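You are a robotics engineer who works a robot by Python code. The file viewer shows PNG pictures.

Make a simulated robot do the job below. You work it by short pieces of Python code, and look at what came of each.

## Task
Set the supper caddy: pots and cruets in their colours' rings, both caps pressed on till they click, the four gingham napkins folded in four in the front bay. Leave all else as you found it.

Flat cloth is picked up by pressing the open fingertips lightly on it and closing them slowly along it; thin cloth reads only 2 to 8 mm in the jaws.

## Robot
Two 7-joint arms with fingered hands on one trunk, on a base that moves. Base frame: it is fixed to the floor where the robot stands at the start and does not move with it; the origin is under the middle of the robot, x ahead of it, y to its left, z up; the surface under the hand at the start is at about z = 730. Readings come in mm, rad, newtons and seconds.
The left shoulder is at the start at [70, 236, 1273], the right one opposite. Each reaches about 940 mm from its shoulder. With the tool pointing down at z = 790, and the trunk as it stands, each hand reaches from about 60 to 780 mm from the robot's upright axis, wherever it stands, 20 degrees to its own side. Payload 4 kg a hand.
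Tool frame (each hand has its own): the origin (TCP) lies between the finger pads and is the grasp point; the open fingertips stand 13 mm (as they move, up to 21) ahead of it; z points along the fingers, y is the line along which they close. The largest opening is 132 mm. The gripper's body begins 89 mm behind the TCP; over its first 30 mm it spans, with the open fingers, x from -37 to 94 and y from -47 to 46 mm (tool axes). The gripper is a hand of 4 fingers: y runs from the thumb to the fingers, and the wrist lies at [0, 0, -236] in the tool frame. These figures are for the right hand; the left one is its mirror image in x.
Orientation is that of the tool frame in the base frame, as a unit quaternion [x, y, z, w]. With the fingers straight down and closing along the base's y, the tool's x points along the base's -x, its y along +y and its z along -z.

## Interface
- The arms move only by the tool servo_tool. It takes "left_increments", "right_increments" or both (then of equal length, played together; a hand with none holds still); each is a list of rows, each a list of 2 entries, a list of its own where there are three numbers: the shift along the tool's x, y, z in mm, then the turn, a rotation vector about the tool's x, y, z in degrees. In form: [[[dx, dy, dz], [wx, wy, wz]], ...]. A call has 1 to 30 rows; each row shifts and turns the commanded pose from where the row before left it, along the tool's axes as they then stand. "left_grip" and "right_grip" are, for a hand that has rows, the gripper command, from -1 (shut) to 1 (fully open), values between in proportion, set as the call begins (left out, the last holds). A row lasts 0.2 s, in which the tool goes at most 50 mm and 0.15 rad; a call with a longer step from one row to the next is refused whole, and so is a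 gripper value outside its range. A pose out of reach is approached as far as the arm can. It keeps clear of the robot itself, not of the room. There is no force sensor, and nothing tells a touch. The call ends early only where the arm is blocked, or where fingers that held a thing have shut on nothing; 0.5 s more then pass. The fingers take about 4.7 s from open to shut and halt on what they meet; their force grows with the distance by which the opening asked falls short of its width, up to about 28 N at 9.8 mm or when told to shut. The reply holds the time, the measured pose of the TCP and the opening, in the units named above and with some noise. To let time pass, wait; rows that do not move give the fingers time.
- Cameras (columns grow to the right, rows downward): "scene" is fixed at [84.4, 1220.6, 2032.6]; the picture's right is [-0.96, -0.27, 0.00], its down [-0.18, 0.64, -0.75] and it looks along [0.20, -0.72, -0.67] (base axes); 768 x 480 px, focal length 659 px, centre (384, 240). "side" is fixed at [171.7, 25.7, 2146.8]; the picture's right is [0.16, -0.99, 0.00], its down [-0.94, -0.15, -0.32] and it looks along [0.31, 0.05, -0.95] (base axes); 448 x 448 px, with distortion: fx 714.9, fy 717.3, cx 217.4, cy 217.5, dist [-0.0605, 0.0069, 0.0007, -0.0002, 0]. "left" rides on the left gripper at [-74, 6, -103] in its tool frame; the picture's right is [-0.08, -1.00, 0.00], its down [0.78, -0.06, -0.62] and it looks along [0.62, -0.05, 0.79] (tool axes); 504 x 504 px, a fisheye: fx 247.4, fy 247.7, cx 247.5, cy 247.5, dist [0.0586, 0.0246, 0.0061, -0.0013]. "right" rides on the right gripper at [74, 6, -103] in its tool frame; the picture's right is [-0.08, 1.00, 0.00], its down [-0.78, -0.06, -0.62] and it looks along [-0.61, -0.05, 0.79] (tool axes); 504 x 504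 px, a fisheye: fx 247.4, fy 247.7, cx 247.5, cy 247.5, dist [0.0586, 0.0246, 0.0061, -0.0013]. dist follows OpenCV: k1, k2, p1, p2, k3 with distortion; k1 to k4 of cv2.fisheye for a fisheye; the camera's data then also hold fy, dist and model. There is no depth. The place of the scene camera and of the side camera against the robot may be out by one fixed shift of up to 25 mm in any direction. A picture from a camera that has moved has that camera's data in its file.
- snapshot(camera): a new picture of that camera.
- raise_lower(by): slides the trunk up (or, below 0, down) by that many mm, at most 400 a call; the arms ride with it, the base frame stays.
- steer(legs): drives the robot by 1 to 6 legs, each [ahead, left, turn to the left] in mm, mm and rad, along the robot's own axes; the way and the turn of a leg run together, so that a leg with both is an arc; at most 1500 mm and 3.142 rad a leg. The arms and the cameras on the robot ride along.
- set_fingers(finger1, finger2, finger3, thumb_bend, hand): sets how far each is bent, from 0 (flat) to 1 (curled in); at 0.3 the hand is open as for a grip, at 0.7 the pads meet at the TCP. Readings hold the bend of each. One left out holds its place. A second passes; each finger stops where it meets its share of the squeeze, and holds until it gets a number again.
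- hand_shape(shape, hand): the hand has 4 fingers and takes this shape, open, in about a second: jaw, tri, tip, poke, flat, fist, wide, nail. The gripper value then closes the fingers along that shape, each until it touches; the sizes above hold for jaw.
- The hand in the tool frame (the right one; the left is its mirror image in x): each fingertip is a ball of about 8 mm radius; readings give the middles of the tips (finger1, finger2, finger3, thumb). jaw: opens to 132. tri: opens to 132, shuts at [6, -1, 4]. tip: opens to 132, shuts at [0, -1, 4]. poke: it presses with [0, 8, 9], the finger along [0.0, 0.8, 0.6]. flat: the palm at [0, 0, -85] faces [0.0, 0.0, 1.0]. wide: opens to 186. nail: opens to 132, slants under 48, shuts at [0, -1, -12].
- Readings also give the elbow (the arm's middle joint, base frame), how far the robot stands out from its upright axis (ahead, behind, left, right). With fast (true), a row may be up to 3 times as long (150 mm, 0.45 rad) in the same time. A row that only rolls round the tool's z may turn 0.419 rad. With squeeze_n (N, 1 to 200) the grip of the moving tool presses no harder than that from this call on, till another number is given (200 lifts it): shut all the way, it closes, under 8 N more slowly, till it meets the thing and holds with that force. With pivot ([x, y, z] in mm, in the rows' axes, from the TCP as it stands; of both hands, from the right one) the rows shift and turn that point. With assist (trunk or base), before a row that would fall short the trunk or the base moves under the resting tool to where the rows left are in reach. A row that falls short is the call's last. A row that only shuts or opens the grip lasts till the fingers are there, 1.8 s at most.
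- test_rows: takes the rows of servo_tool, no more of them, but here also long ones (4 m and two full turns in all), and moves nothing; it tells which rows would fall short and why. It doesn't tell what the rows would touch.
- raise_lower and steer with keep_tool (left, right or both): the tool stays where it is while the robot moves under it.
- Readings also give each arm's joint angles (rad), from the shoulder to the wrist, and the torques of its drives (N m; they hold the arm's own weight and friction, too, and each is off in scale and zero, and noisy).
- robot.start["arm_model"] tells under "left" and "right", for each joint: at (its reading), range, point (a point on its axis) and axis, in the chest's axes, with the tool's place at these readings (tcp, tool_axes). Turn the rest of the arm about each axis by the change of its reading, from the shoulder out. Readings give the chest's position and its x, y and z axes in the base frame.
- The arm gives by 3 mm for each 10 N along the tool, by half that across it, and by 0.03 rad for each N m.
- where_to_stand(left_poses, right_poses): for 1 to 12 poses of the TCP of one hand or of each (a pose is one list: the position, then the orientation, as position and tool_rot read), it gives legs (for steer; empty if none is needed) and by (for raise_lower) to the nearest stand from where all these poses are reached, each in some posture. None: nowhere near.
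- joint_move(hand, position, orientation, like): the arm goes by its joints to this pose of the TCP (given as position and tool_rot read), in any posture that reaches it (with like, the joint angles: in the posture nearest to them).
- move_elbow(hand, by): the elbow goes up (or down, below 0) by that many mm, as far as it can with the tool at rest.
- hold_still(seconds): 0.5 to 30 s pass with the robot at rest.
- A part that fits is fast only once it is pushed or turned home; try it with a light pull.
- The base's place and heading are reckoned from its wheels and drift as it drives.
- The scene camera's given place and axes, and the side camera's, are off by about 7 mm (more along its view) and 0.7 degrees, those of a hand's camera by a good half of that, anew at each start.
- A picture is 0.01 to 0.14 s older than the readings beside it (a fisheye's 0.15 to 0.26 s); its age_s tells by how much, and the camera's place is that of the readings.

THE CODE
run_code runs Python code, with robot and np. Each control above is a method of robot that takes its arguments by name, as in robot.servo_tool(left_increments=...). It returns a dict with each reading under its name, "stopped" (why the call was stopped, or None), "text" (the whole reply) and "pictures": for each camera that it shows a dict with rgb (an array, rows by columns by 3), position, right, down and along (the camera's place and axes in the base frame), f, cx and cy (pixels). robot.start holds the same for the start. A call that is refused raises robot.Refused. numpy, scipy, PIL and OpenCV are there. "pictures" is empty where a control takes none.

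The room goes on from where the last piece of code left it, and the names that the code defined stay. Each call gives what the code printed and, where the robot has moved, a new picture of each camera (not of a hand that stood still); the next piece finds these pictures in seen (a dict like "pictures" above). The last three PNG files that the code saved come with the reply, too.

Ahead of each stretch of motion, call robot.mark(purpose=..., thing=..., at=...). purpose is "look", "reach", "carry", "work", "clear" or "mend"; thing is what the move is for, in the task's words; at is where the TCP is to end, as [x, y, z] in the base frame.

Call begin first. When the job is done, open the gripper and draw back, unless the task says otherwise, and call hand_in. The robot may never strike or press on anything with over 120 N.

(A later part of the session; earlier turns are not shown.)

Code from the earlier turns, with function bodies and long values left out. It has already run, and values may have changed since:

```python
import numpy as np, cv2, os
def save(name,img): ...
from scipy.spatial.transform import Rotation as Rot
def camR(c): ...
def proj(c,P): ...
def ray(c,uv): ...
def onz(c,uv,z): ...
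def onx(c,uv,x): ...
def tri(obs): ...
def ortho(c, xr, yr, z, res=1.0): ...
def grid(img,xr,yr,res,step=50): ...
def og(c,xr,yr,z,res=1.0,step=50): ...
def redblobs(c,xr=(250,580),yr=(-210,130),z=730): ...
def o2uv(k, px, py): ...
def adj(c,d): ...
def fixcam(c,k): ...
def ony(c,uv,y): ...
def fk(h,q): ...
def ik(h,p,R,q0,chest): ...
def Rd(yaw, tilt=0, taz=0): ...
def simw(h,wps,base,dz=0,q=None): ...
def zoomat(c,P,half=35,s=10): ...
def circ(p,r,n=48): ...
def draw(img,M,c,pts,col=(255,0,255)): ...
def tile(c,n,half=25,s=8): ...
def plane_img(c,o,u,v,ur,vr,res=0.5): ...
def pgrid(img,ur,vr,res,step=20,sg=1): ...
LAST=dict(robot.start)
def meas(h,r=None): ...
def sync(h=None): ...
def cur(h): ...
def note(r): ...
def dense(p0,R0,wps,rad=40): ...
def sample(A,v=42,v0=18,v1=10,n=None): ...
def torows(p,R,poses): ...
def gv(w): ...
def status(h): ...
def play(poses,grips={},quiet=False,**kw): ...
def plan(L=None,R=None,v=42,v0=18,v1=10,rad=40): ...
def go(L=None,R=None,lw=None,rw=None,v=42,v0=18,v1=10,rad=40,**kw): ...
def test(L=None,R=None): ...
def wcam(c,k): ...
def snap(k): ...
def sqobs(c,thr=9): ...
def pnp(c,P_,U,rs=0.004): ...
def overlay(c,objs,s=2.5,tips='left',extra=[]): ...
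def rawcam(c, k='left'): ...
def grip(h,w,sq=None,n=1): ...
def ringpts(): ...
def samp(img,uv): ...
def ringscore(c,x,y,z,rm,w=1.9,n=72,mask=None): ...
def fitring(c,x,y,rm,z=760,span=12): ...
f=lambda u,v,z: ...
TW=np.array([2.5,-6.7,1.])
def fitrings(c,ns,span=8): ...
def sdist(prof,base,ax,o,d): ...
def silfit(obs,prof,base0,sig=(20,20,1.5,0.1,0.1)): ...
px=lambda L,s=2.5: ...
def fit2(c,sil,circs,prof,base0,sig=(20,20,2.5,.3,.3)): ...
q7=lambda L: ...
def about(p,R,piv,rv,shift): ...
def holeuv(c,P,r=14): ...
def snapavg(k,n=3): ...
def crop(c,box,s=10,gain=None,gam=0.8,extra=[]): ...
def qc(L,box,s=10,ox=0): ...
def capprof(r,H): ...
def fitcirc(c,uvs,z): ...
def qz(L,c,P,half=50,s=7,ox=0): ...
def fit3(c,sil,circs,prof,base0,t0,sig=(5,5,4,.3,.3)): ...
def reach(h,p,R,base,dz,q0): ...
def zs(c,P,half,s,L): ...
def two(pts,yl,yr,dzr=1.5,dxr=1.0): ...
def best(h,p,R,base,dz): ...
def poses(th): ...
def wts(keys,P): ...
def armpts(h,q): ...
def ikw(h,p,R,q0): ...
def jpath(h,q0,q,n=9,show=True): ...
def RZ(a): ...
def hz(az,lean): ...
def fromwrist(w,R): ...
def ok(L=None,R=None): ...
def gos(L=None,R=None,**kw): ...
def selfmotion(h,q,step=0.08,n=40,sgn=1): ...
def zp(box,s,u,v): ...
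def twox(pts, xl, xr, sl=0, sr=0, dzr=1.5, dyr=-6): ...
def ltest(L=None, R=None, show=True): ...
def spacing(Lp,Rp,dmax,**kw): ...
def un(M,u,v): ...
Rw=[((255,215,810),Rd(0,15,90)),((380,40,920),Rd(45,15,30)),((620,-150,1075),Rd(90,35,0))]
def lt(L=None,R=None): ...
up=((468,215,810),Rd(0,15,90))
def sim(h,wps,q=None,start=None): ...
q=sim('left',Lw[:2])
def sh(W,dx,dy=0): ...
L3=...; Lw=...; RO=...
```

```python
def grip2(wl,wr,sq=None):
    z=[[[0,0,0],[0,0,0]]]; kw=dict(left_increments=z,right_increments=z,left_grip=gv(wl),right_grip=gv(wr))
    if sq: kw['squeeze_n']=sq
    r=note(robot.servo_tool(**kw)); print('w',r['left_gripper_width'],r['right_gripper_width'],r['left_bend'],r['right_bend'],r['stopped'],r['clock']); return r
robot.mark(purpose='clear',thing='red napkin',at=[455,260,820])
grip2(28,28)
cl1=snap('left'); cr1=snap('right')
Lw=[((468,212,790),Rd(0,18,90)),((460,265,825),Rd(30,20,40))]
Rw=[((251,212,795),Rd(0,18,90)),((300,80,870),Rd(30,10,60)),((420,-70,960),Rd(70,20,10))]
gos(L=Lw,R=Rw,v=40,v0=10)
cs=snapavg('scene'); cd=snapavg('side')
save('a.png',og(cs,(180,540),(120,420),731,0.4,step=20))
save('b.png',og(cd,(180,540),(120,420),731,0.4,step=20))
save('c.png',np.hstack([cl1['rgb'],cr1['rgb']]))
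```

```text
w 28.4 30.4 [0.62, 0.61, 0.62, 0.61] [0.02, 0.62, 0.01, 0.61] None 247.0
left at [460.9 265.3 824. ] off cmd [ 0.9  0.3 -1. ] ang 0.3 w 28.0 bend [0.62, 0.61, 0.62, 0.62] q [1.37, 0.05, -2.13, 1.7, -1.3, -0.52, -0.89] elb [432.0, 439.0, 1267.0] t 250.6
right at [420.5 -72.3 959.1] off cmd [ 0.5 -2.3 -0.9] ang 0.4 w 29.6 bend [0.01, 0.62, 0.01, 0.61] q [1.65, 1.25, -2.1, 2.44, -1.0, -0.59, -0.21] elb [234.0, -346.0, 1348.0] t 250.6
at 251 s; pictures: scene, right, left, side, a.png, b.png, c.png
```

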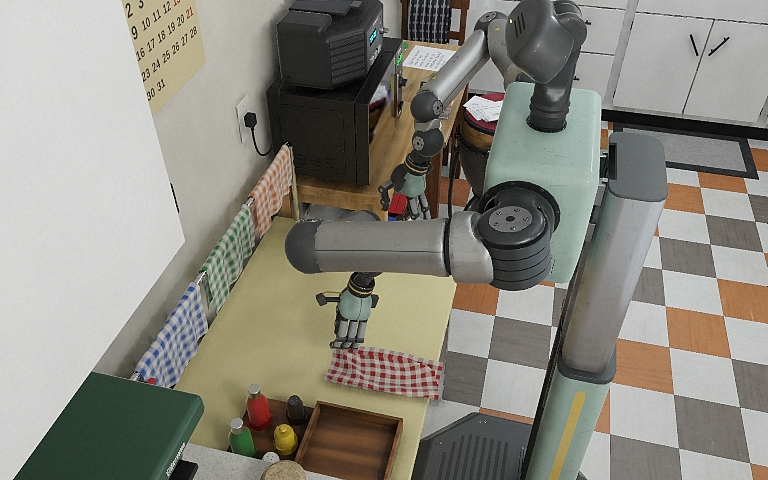

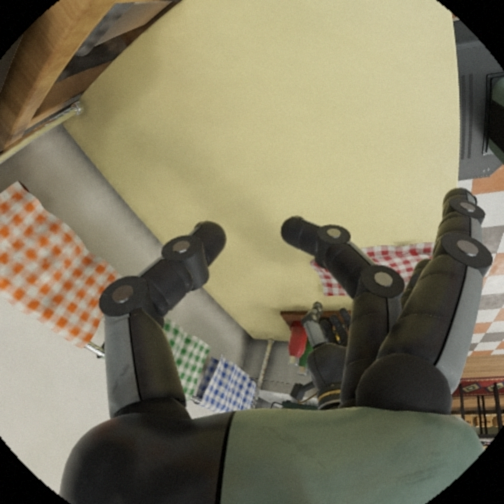

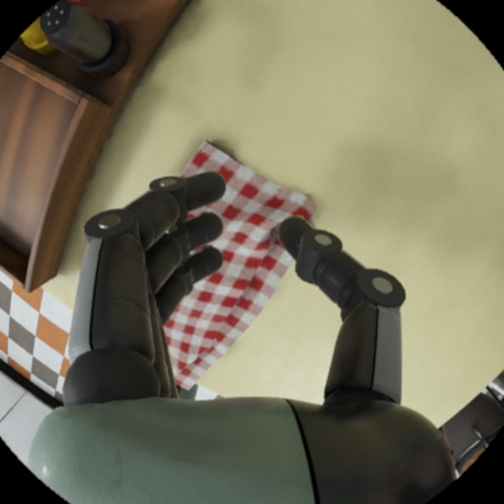

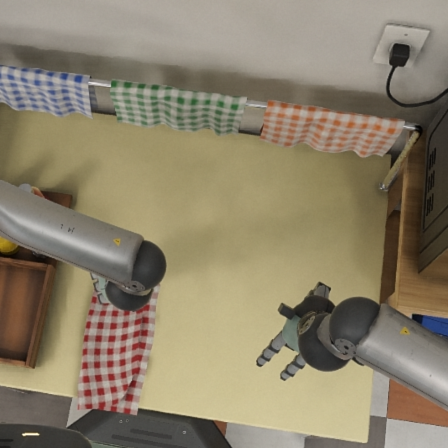

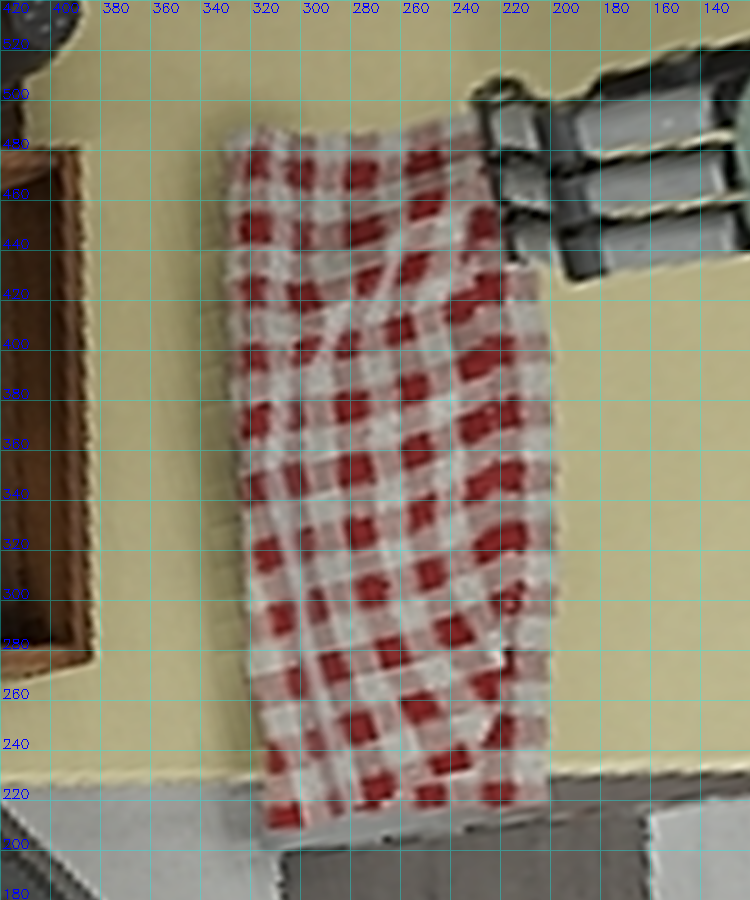

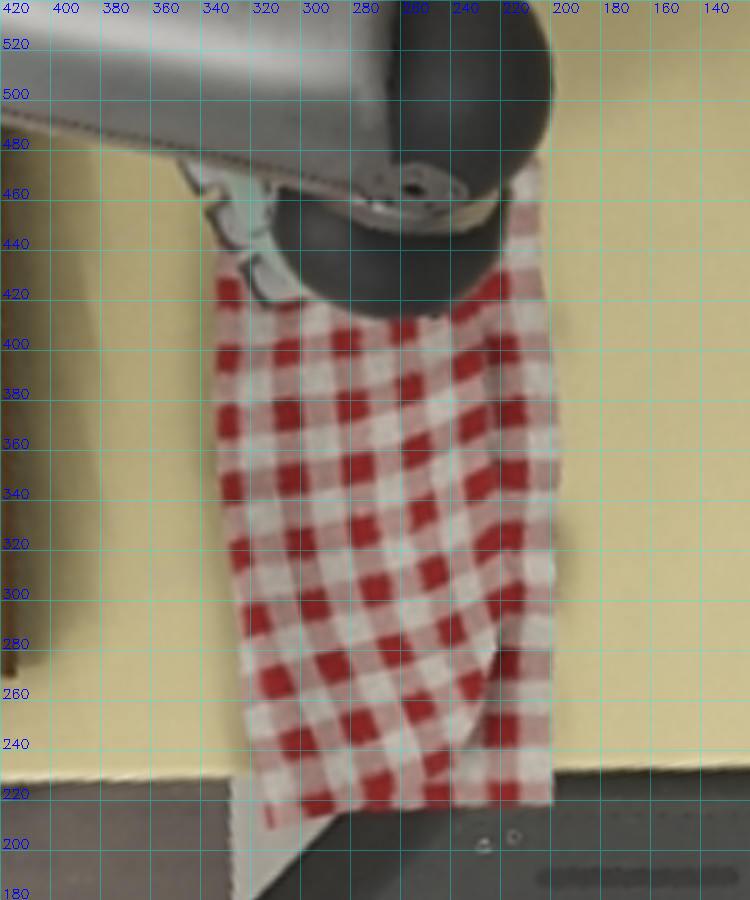

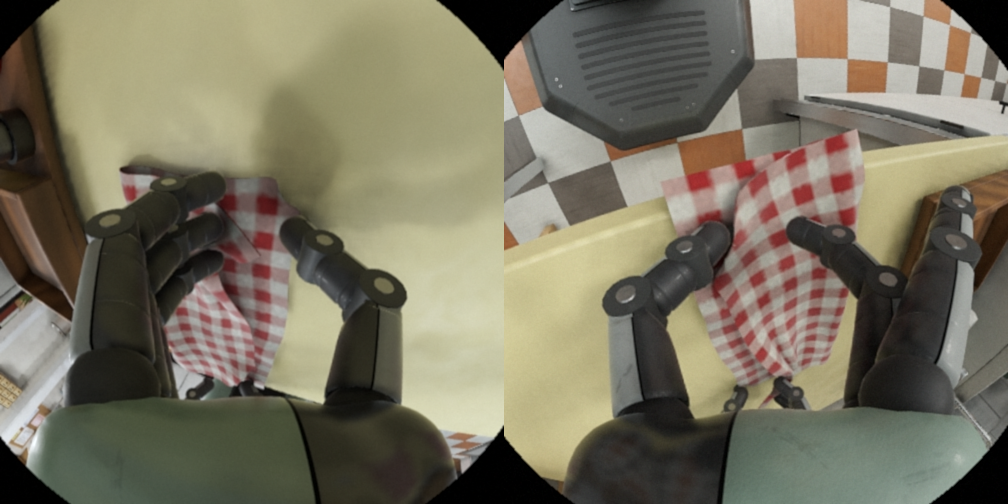

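```python
robot.mark(purpose='reach',thing='red napkin',at=[270,235,824])
r=note(robot.steer(legs=[[-190,-30,0]])); sync()
print(r['stopped'],LAST['robot x, y, heading']); status('left'); status('right')
b=LAST['robot x, y, heading']; BASE=(b[0]+TW[0],b[1]+TW[1],np.degrees(b[2]))
cs=snapavg('scene'); cl=snapavg('left'); cd=snapavg('side'); cr=snapavg('right')
save('a.png',og(cs,(180,540),(120,440),731,0.4,step=20))
save('b.png',og(cl,(180,540),(120,440),731,0.4,step=20))
save('c.png',og(cd,(180,540),(120,440),731,0.4,step=20))
```

```text
None [-161.4, 180.2, 0.003]
left at [274.6 234.2 824.7] off cmd [0. 0. 0.] ang 0.0 w 28.0 bend [0.62, 0.61, 0.62, 0.62] q [1.37, 0.05, -2.13, 1.7, -1.3, -0.52, -0.9] elb [246.0, 408.0, 1268.0] t 252.7
right at [ 233.5 -103.4  958.9] off cmd [0. 0. 0.] ang 0.0 w 29.6 bend [0.01, 0.62, 0.01, 0.61] q [1.65, 1.25, -2.1, 2.44, -1.0, -0.59, -0.2] elb [47.0, -376.0, 1348.0] t 252.7
at 253 s; pictures: scene, right, left, side, a.png, b.png, c.png
```

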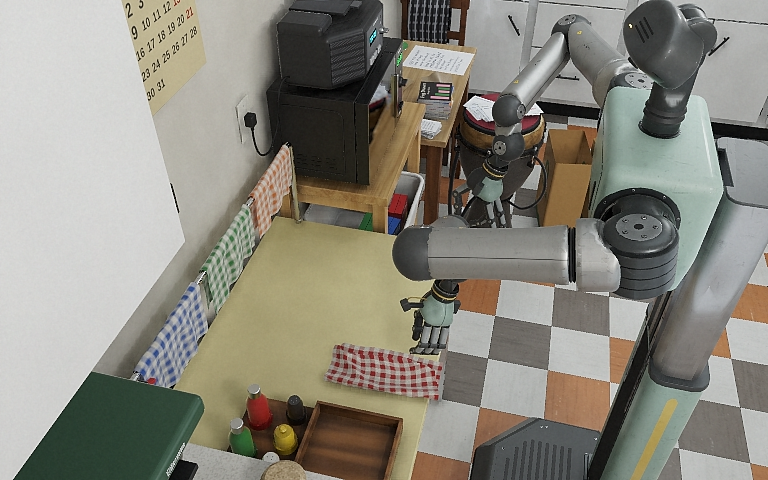

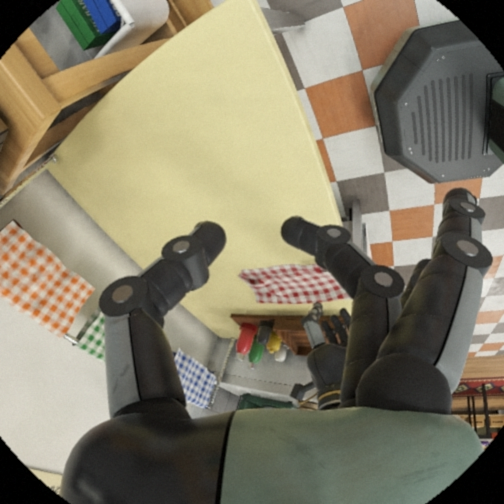

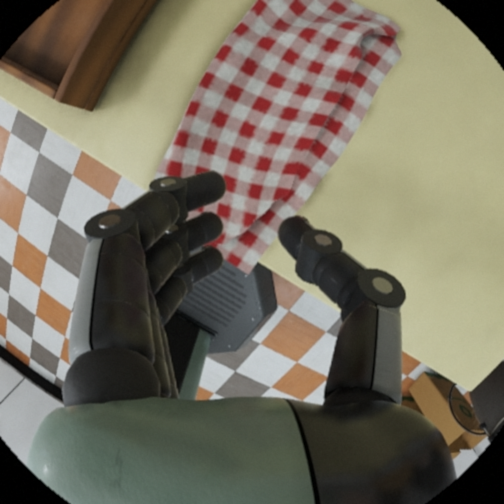

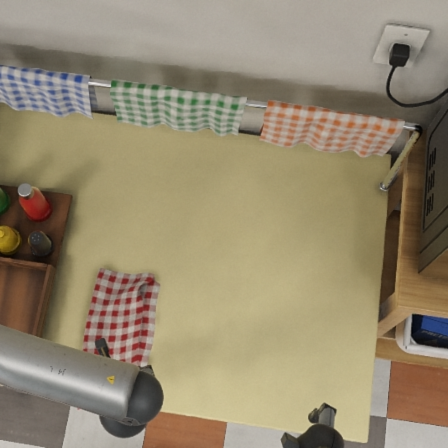

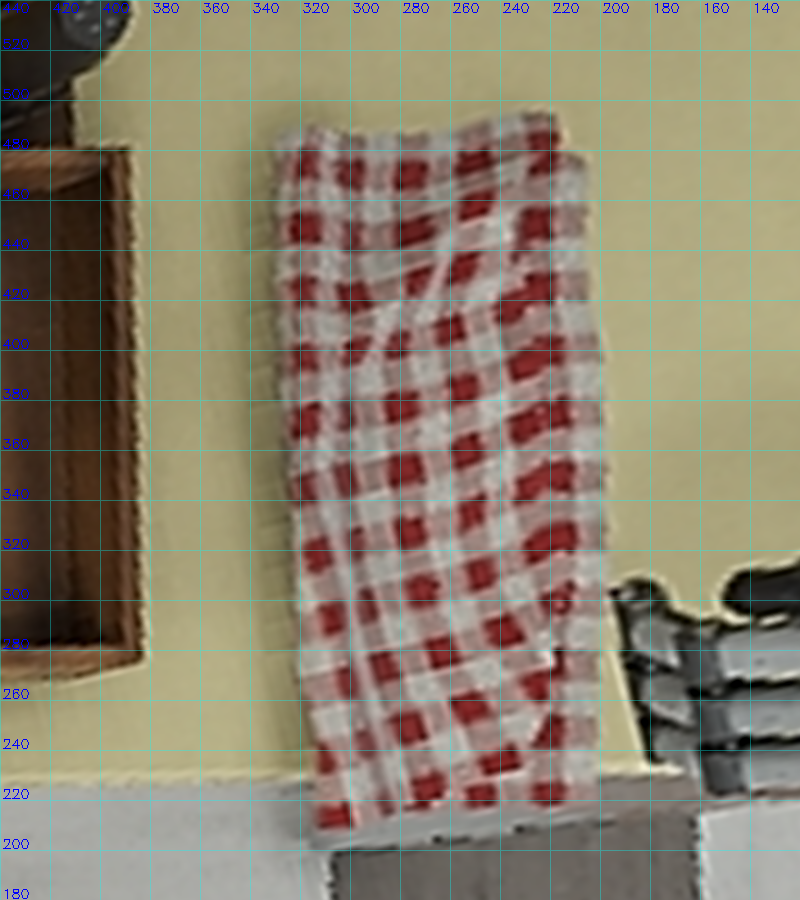

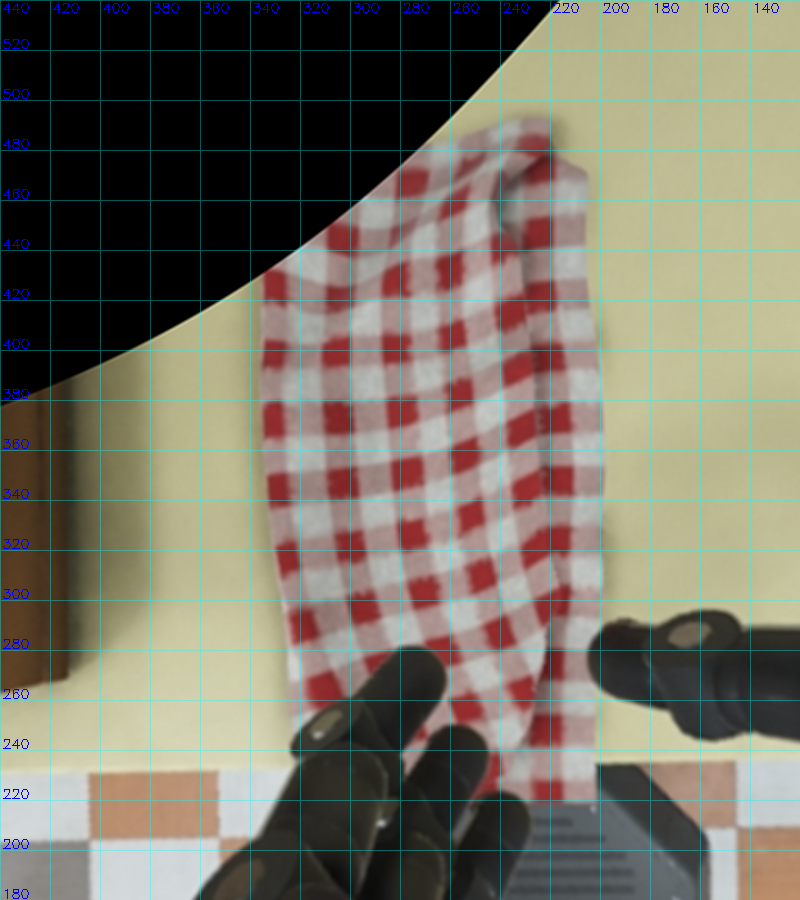

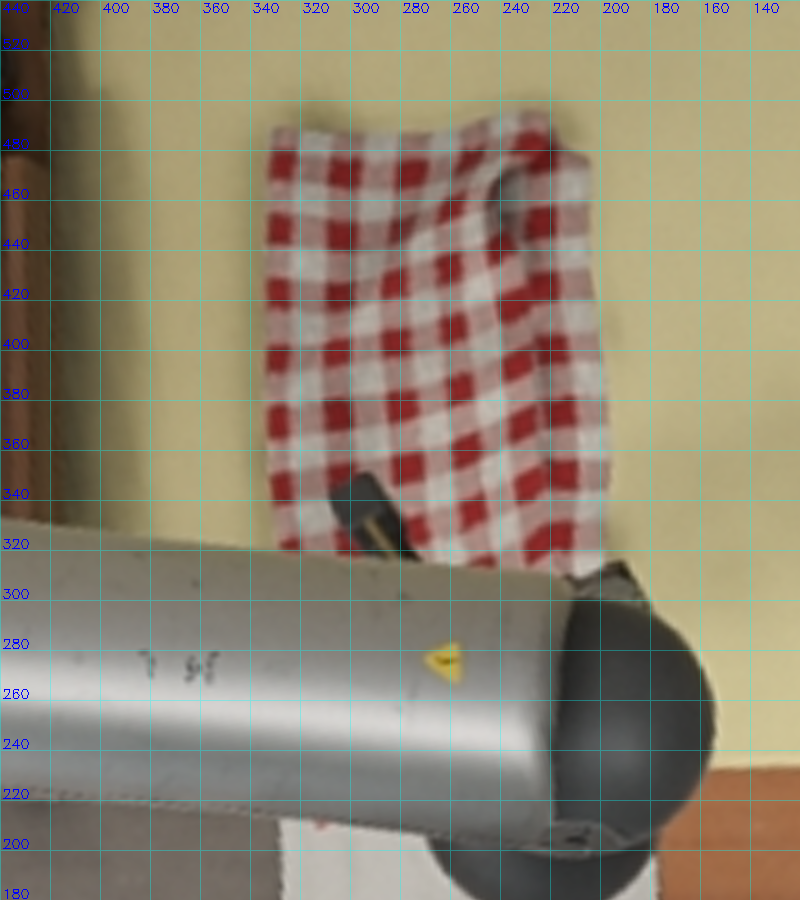

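```python
Wl=[((470,266,790),Rd(90,5,180)),((462,266,744),Rd(90,10,180)),((450,240,850),Rd(105,5,180)),((415,160,975),Rd(150,0,0)),((372,90,1010),Rd(180,0,0)),((368,130,985),Rd(180,0,0)),((368,260,880),Rd(180,0,0)),((368,385,800),Rd(180,0,0)),((368,480,860),Rd(180,10,90)),((368,588,915),Rd(180,18,90)),((368,585,850),Rd(180,18,90)),((368,500,805),Rd(180,5,90)),((368,466,772),Rd(180,0,90))]
Wr=[((520,-120,1020),Rd(80,30,0)),((660,-156,1090),Rd(90,42,0))]
for fw,lf in ((187,30),(150,30),(120,30)):
    a=sh(Wl,-fw,-lf); b_=sh(Wr,-fw,-lf)
    print(fw,lt(a,b_+[b_[-1]]*(len(a)-2)))
sim('left',sh(Wl,-187,-30));
```

```text
187 OK
150 OK
120 OK
[283, 236, 790] err 0 [1.2, 0.28, -1.86, 1.44, -1.17, -0.22, -0.42] elb [225, 477, 1222] wr [326, 243, 1100]
[275, 236, 744] err 0 [1.13, 0.2, -1.89, 1.23, -1.13, -0.12, -0.53] elb [218, 451, 1197] wr [338, 241, 1052]
[263, 210, 850] err 0 [1.25, 0.27, -1.76, 1.6, -1.33, -0.23, 0.01] elb [233, 474, 1240] wr [308, 215, 1160]
[228, 130, 975] err 0 [1.5, 0.08, -1.71, 1.83, -1.45, -0.1, 1.22] elb [257, 407, 1327] wr [236, 129, 1289]
[185, 60, 1010] err 0 [1.6, -0.14, -1.69, 1.79, -1.45, 0.0, 1.92] elb [250, 332, 1360] wr [185, 60, 1325]
[181, 100, 985] err 0 [1.56, -0.03, -1.74, 1.9, -1.42, -0.06, 1.93] elb [256, 368, 1345] wr [186, 98, 1300]
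[181, 230, 880] err 0 [1.4, 0.31, -1.96, 2.04, -1.24, -0.34, 1.7] elb [242, 489, 1287] wr [207, 227, 1190]
[181, 355, 800] err 0 [1.31, 0.65, -2.14, 2.0, -0.97, -0.47, 1.26] elb [187, 599, 1262] wr [215, 366, 1106]
[181, 450, 860] err 0 [1.48, 0.79, -2.19, 2.15, -1.19, -0.45, 1.33] elb [168, 639, 1313] wr [214, 405, 1164]
[181, 558, 915] err 0 [1.66, 1.03, -2.24, 2.22, -1.36, -0.43, 1.2] elb [109, 695, 1353] wr [212, 474, 1211]
[181, 555, 850] err 0 [1.5, 0.95, -2.28, 2.07, -1.2, -0.52, 1.13] elb [127, 679, 1319] wr [217, 477, 1144]
[181, 470, 805] err 0 [1.38, 0.9, -2.22, 2.02, -0.95, -0.47, 1.03] elb [136, 666, 1290] wr [212, 462, 1112]
[181, 436, 772] err 0 [1.29, 0.85, -2.21, 1.94, -0.8, -0.45, 0.97] elb [142, 654, 1267] wr [209, 456, 1079]
at 253 s; pictures: scene, side
```

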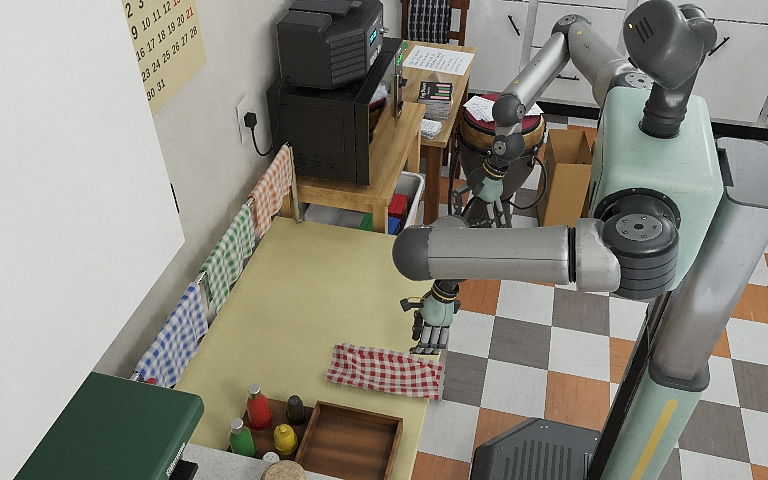

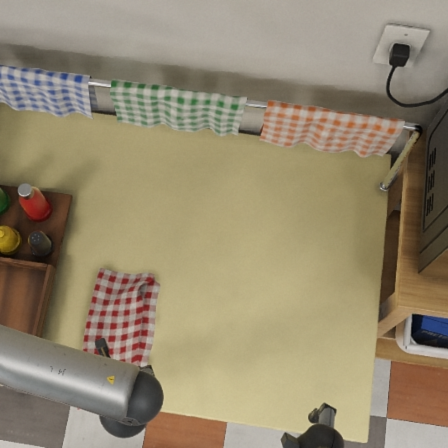

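```python
robot.mark(purpose='reach',thing='red napkin',at=[470,266,744])
r=note(robot.steer(legs=[[185,26,0]])); sync()
print(r['stopped'],LAST['robot x, y, heading'])
b=LAST['robot x, y, heading']; BASE=(b[0]+TW[0],b[1]+TW[1],np.degrees(b[2]))
r=note(robot.hand_shape(shape='tip',hand='left')); sync()
gos(L=[((470,266,788),Rd(90,5.5,180))],R=Wr,lw=36,v=40)
print(LAST['left_fingertips'])
cs=snapavg('scene'); cl=snapavg('left'); cd=snapavg('side'); cr=snapavg('right')
save('a.png',og(cl,(380,540),(170,370),731,0.22,step=20))
save('b.png',og(cl,(230,520),(380,670),777,0.35,step=20))
```

```text
None [25.8, 203.7, 0.003]
left at [471.  266.3 787.8] off cmd [ 1.   0.3 -0.2] ang 0.1 w 36.8 bend [0.01, 0.59, 0.02, 0.59] q [1.19, 0.29, -1.85, 1.44, -1.18, -0.22, -0.43] elb [408.0, 515.0, 1220.0] t 259.2
right at [ 659.8 -155.7 1090.1] off cmd [-0.2  0.3  0.1] ang 0.2 w 29.6 bend [0.01, 0.62, 0.01, 0.61] q [1.8, 1.22, -1.92, 1.99, -0.84, -0.47, -0.94] elb [242.0, -344.0, 1376.0] t 259.2
[[-23.2, 102.3, -11.4], [-0.3, 25.3, 5.0], [22.9, 101.7, -10.8], [0.2, -29.0, 2.9]]
at 259 s; pictures: scene, right, left, side, a.png, b.png
```

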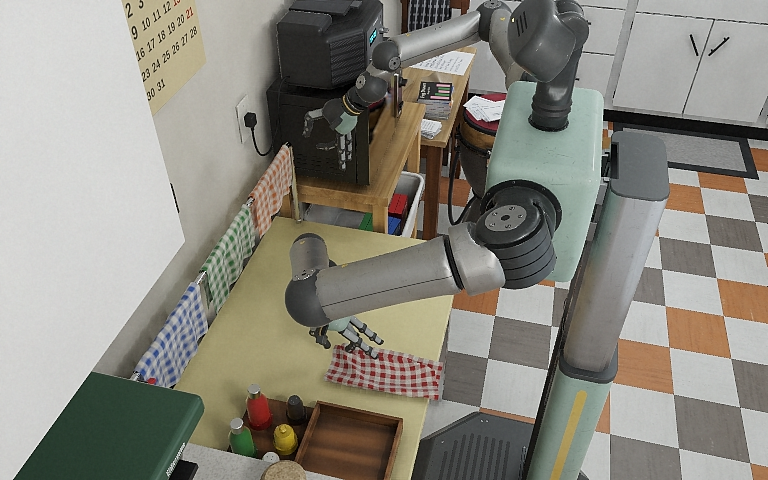

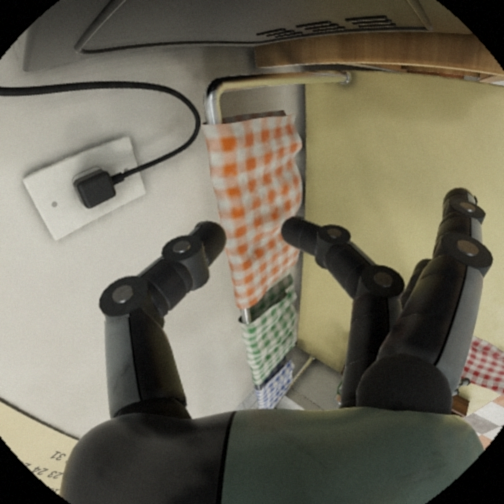

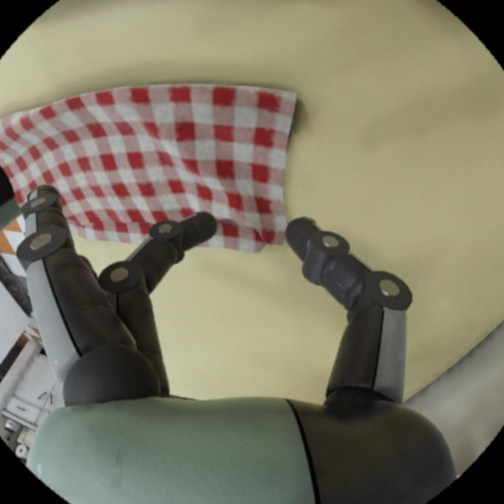

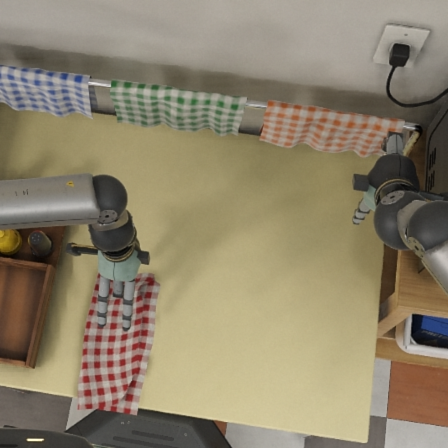

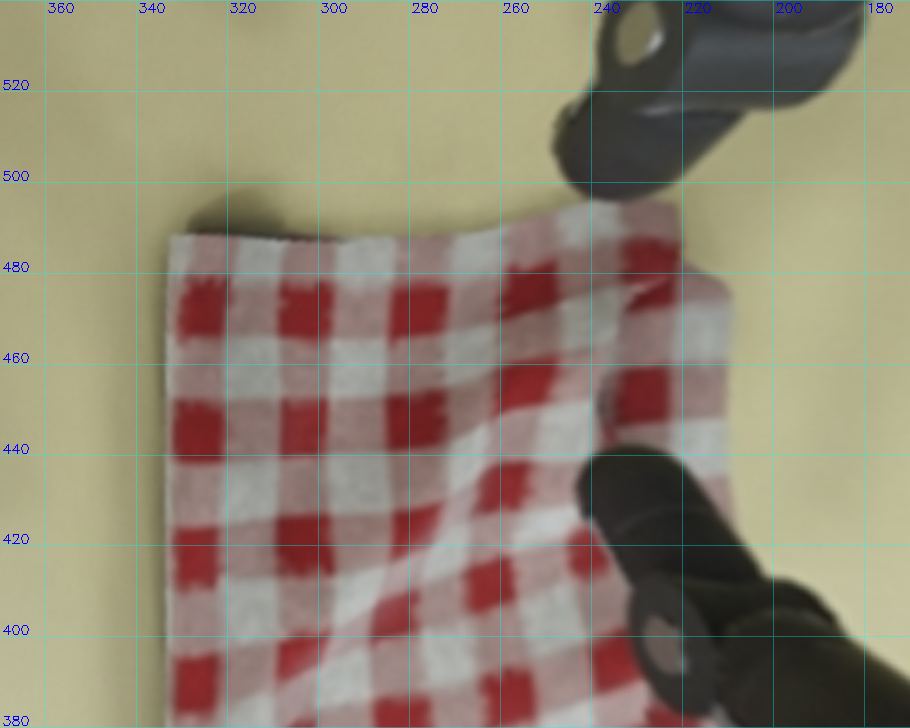

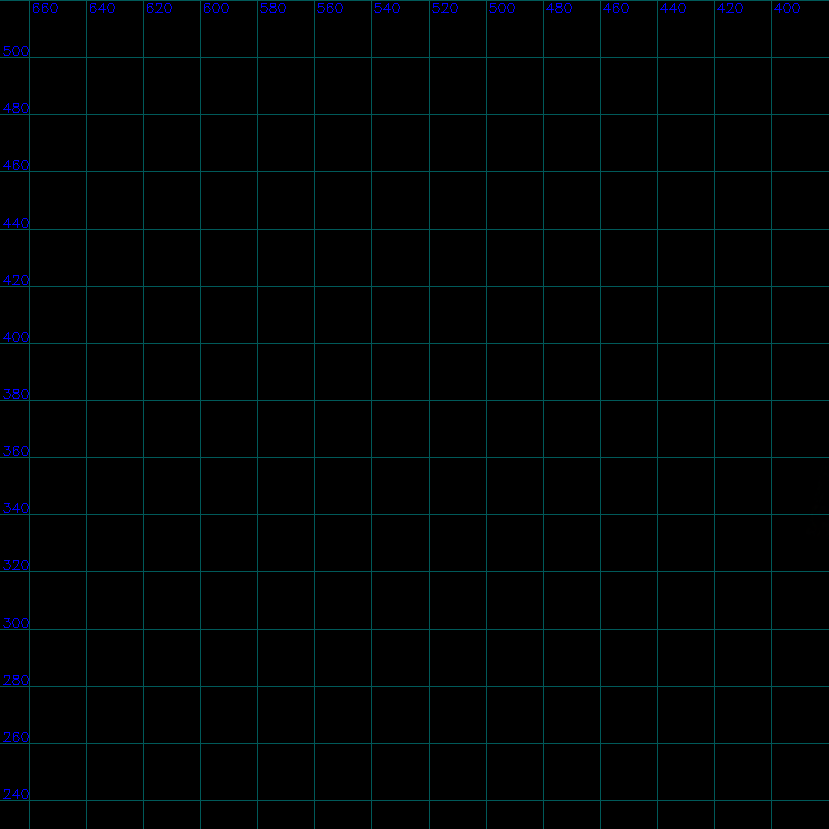

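```python
def edge_pose(F,yaw,w,dz=5.5,cap=13):
    # F: middle of the finger's ball; the thumb's ball stands dz lower
    yF=8+w*0.48; dist=w+18.; tau=min(np.degrees(np.arcsin((dz+2)/dist)),cap)
    R=Rd(yaw,tau,yaw+90); return np.array(F,float)-R@np.array([0,yF,5.]),R
F=np.array([444.5,274,738.])
p,R=edge_pose(F,90,36); print(p,p+R@np.array(LAST['left_fingertips'][3]),p+R@np.array(LAST['left_fingertips'][1]))
gos(L=[(p+[0,0,10],R),(p,R)],v=14,v0=10,v1=4)
cl=snapavg('left'); save('a.png',crop(cl,(150,120,350,320),4))
print(LAST['left_fingertips'],LAST['left_joint torques'])
```

```text
[470.2 274.  739.4] [498.5 273.8 732.5] [444.5 274.3 738. ]
left at [472.8 274.  743.2] off cmd [2.6 0.  3.8] ang 0.9 w 36.8 bend [0.01, 0.59, 0.02, 0.59] q [1.13, 0.25, -1.88, 1.27, -1.11, -0.18, -0.55] elb [400.0, 500.0, 1197.0] t 260.5
[[-23.2, 102.3, -11.4], [-0.3, 25.3, 5.0], [22.9, 101.7, -10.8], [0.1, -25.7, 1.4]] [12.75, -2.18, 3.91, 1.46, 0.26, 0.8, 0.11]
at 260 s; pictures: scene, left, side, a.png
```

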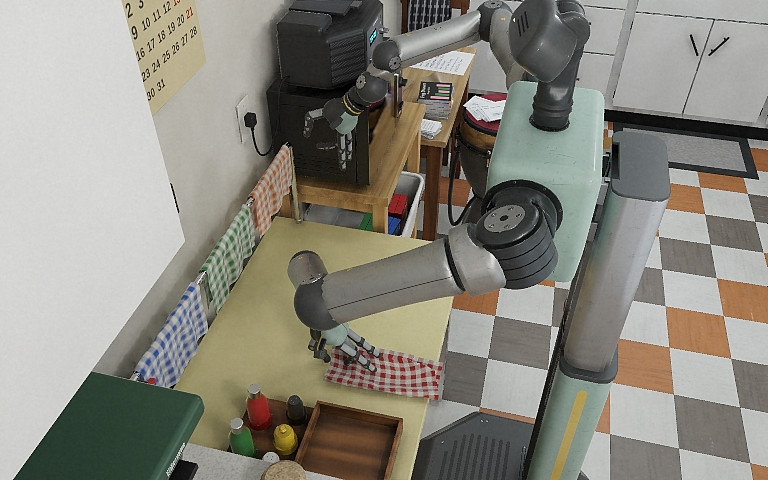

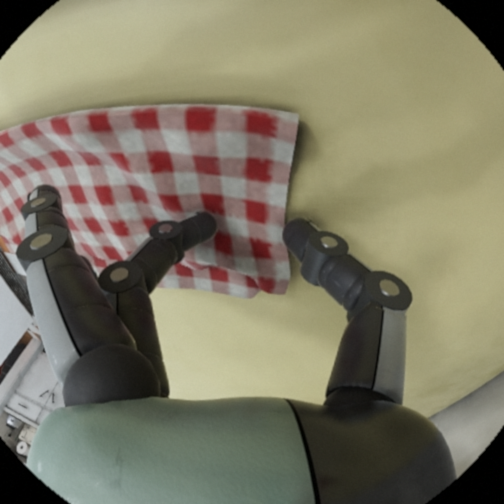

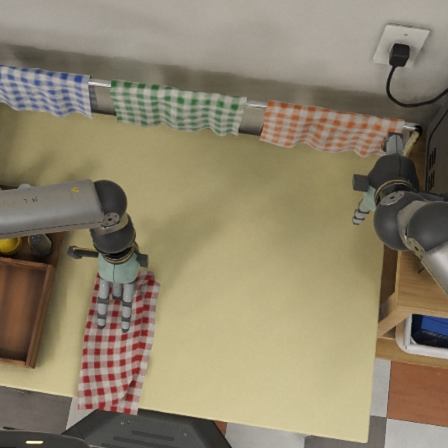

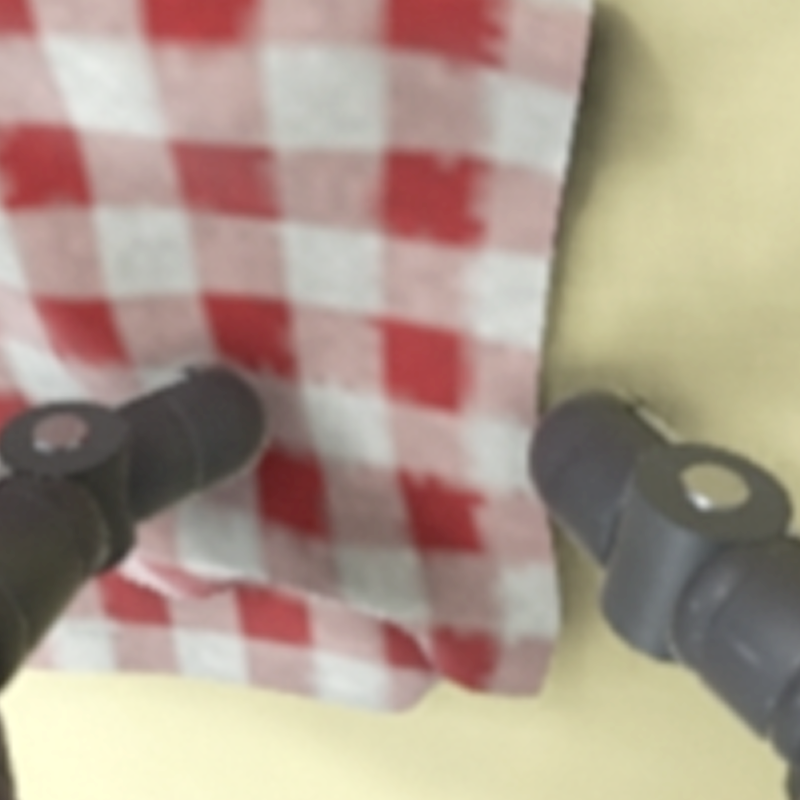

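```python
robot.mark(purpose='work',thing='red napkin',at=[453,274,790])
F=np.array([444.5,274,740.])
seq=[edge_pose(F,90,w) for w in (28,20,12,5,0,0,0,0)]
play({'left':seq},{'left':-1.0},squeeze_n=20)
print(LAST['left_fingertips'])
cl=snapavg('left'); save('a.png',crop(cl,(130,80,370,320),3.5))
```

```text
left at [455.  274.2 744.1] off cmd [1.6 0.2 1. ] ang 0.4 w 0.0 bend [0.01, 0.7, 0.02, 0.7] q [1.12, 0.23, -1.87, 1.23, -1.16, -0.1, -0.55] elb [400.0, 494.0, 1194.0] t 262.6
[[-23.2, 102.3, -11.4], [0.2, 5.5, 7.3], [22.9, 101.7, -10.8], [0.3, -7.8, 3.9]]
at 263 s; pictures: scene, left, side, a.png
```

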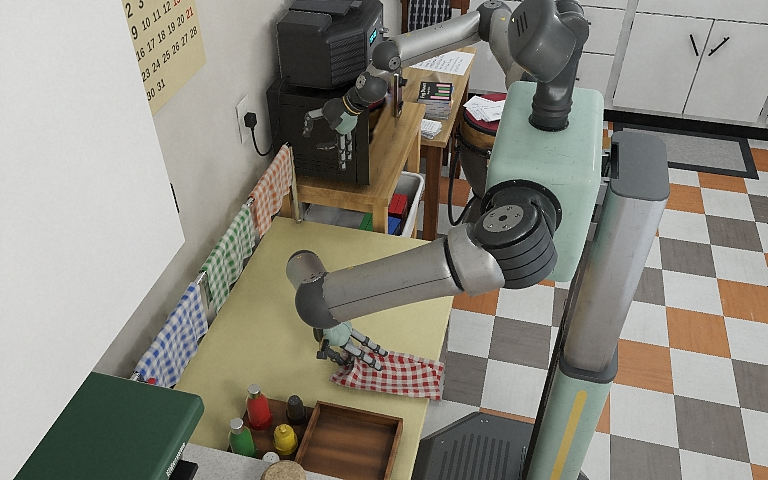

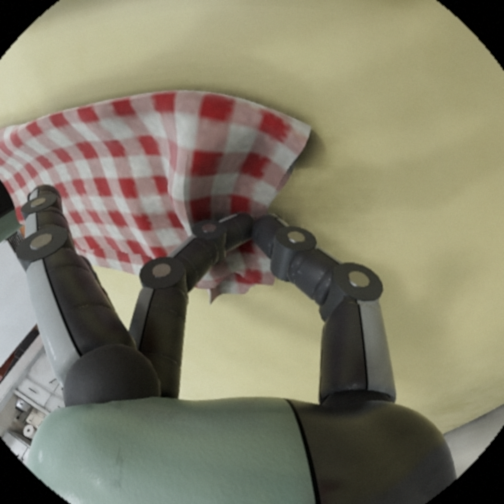

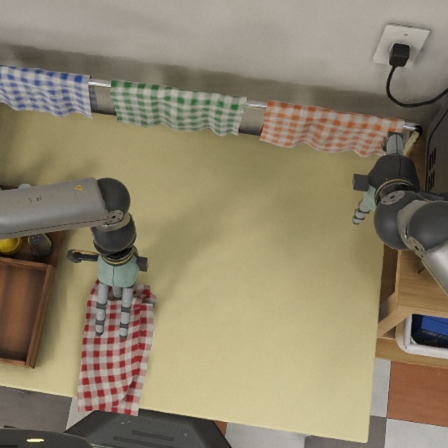

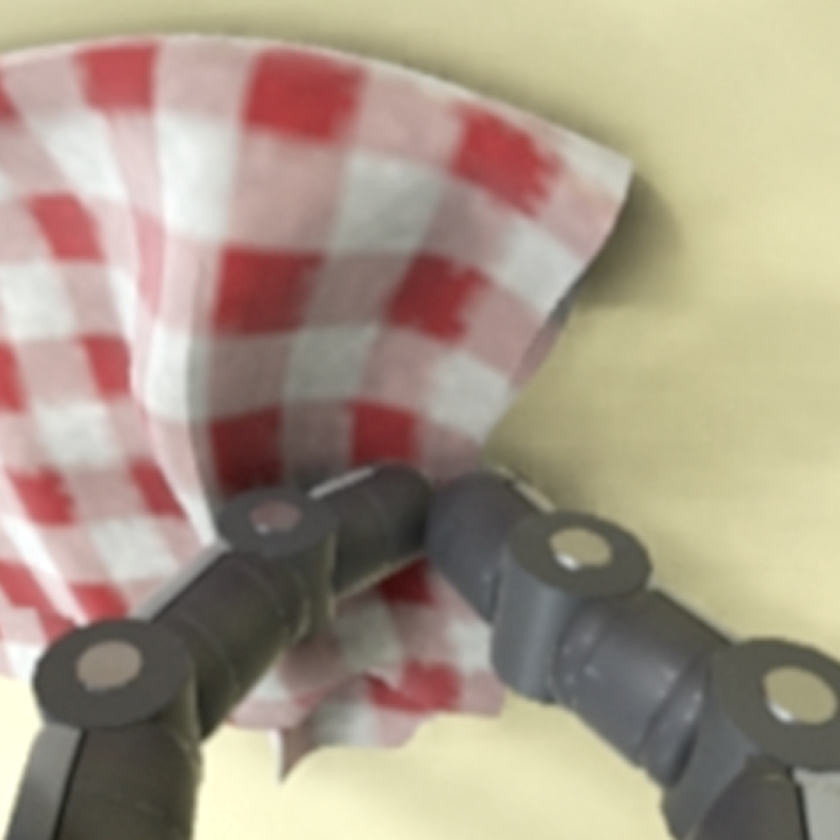

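```python
robot.mark(purpose='mend',thing='red napkin',at=[440,274,770])
p,R=edge_pose([425,274,768.],90,36,dz=2.8)
gos(L=[((453,274,762),cur('left')[1]),(p,R)],lw=36,v=8,v0=6,v1=4)
print(LAST['left_fingertips'])
cs=snapavg('scene'); cl=snapavg('left')
save('a.png',og(cl,(360,520),(170,370),731,0.22,step=20))
save('b.png',zoomat(cs,[430,270,735],40,10)[0])
```

```text
left at [451.5 274.3 770.1] off cmd [ 0.9  0.3 -0.6] ang 0.3 w 33.2 bend [0.01, 0.59, 0.02, 0.6] q [1.17, 0.32, -1.88, 1.48, -1.14, -0.26, -0.41] elb [402.0, 523.0, 1210.0] t 264.7
[[-23.2, 102.3, -11.4], [0.4, 25.9, 5.7], [22.9, 101.7, -10.8], [0.4, -26.9, 3.9]]
at 265 s; pictures: scene, left, side, a.png, b.png
```

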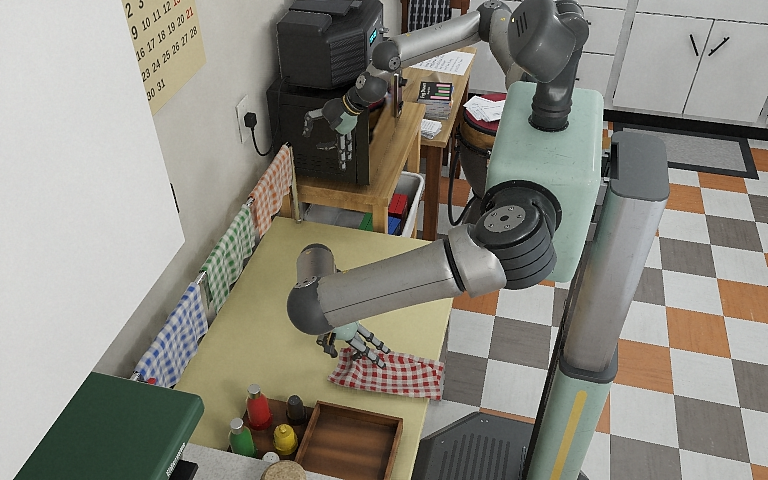

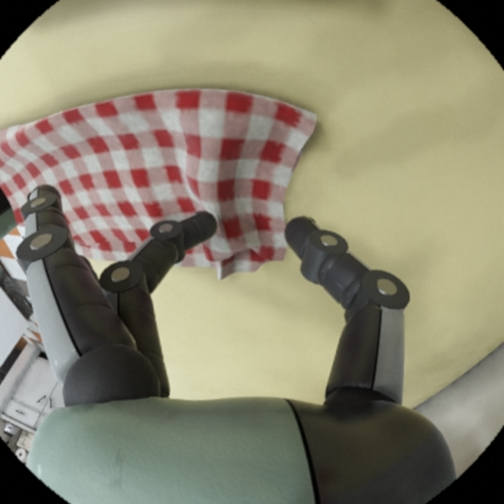

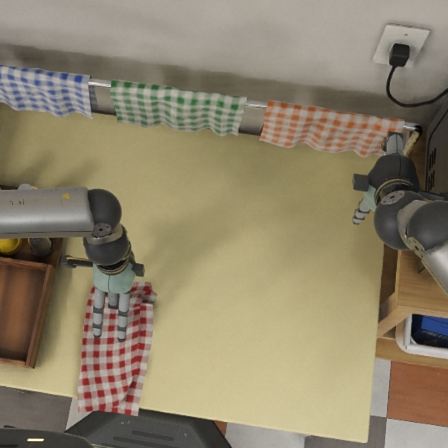

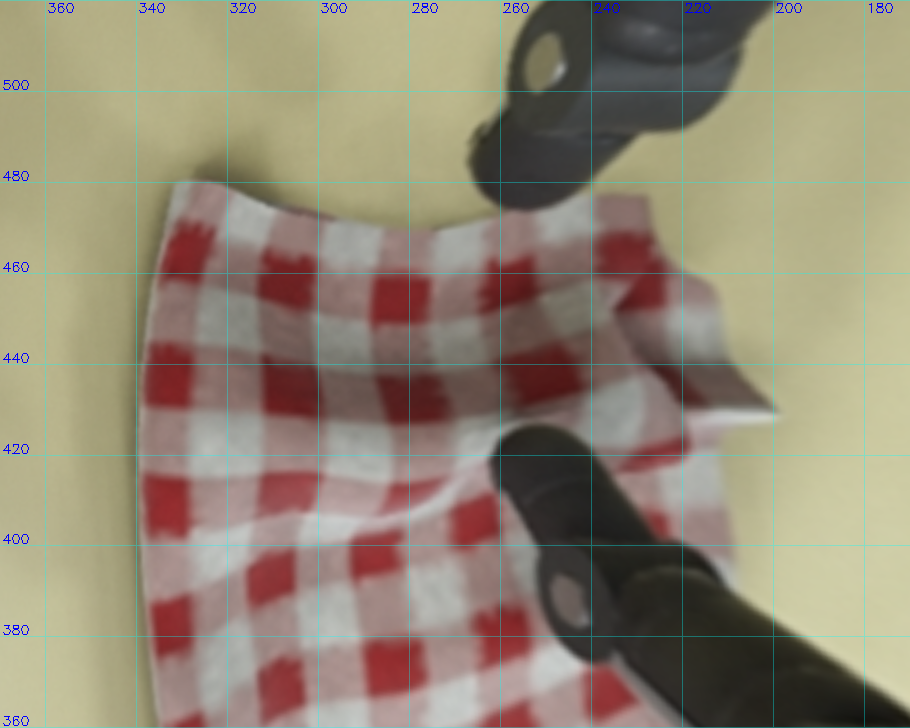

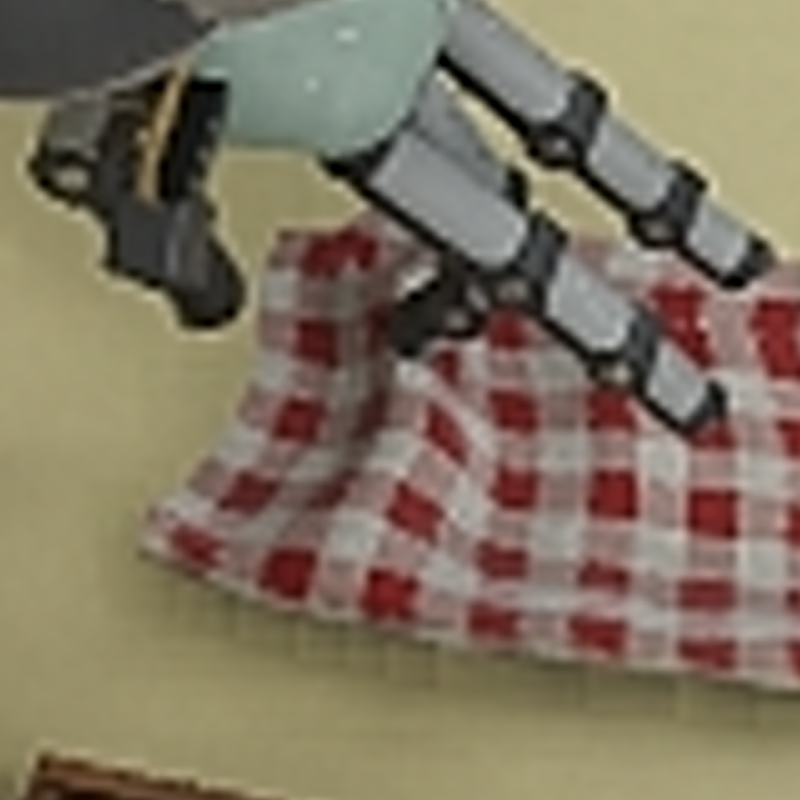

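```python
F=np.array([431,274,738.]); p,R=edge_pose(F,90,30,dz=2.6); print(p)
gos(L=[(p+[0,0,10],R),(p,R)],lw=30,v=10,v0=8,v1=3)
def tipsw(h):
    p,R=meas(h); t=np.array(LAST[h+'_fingertips']); print('tool',t[1],t[3],'world F',p+R@t[1],'T',p+R@t[3])
tipsw('left')
cl=snapavg('left'); save('a.png',crop(cl,(130,80,370,320),3.5))
```

```text
[453.8 274.  740.8]
left at [455.8 274.2 743.6] off cmd [2.  0.2 2.8] ang 0.6 w 28.8 bend [0.03, 0.61, 0.05, 0.61] q [1.13, 0.29, -1.9, 1.39, -1.09, -0.26, -0.47] elb [398.0, 513.0, 1197.0] t 266.0
tool [ 0.2 21.7  5.2] [  0.7 -22.1   3.1] world F [433.7 273.9 740.3] T [477.6 273.6 738.6]
at 266 s; pictures: scene, left, side, a.png
```

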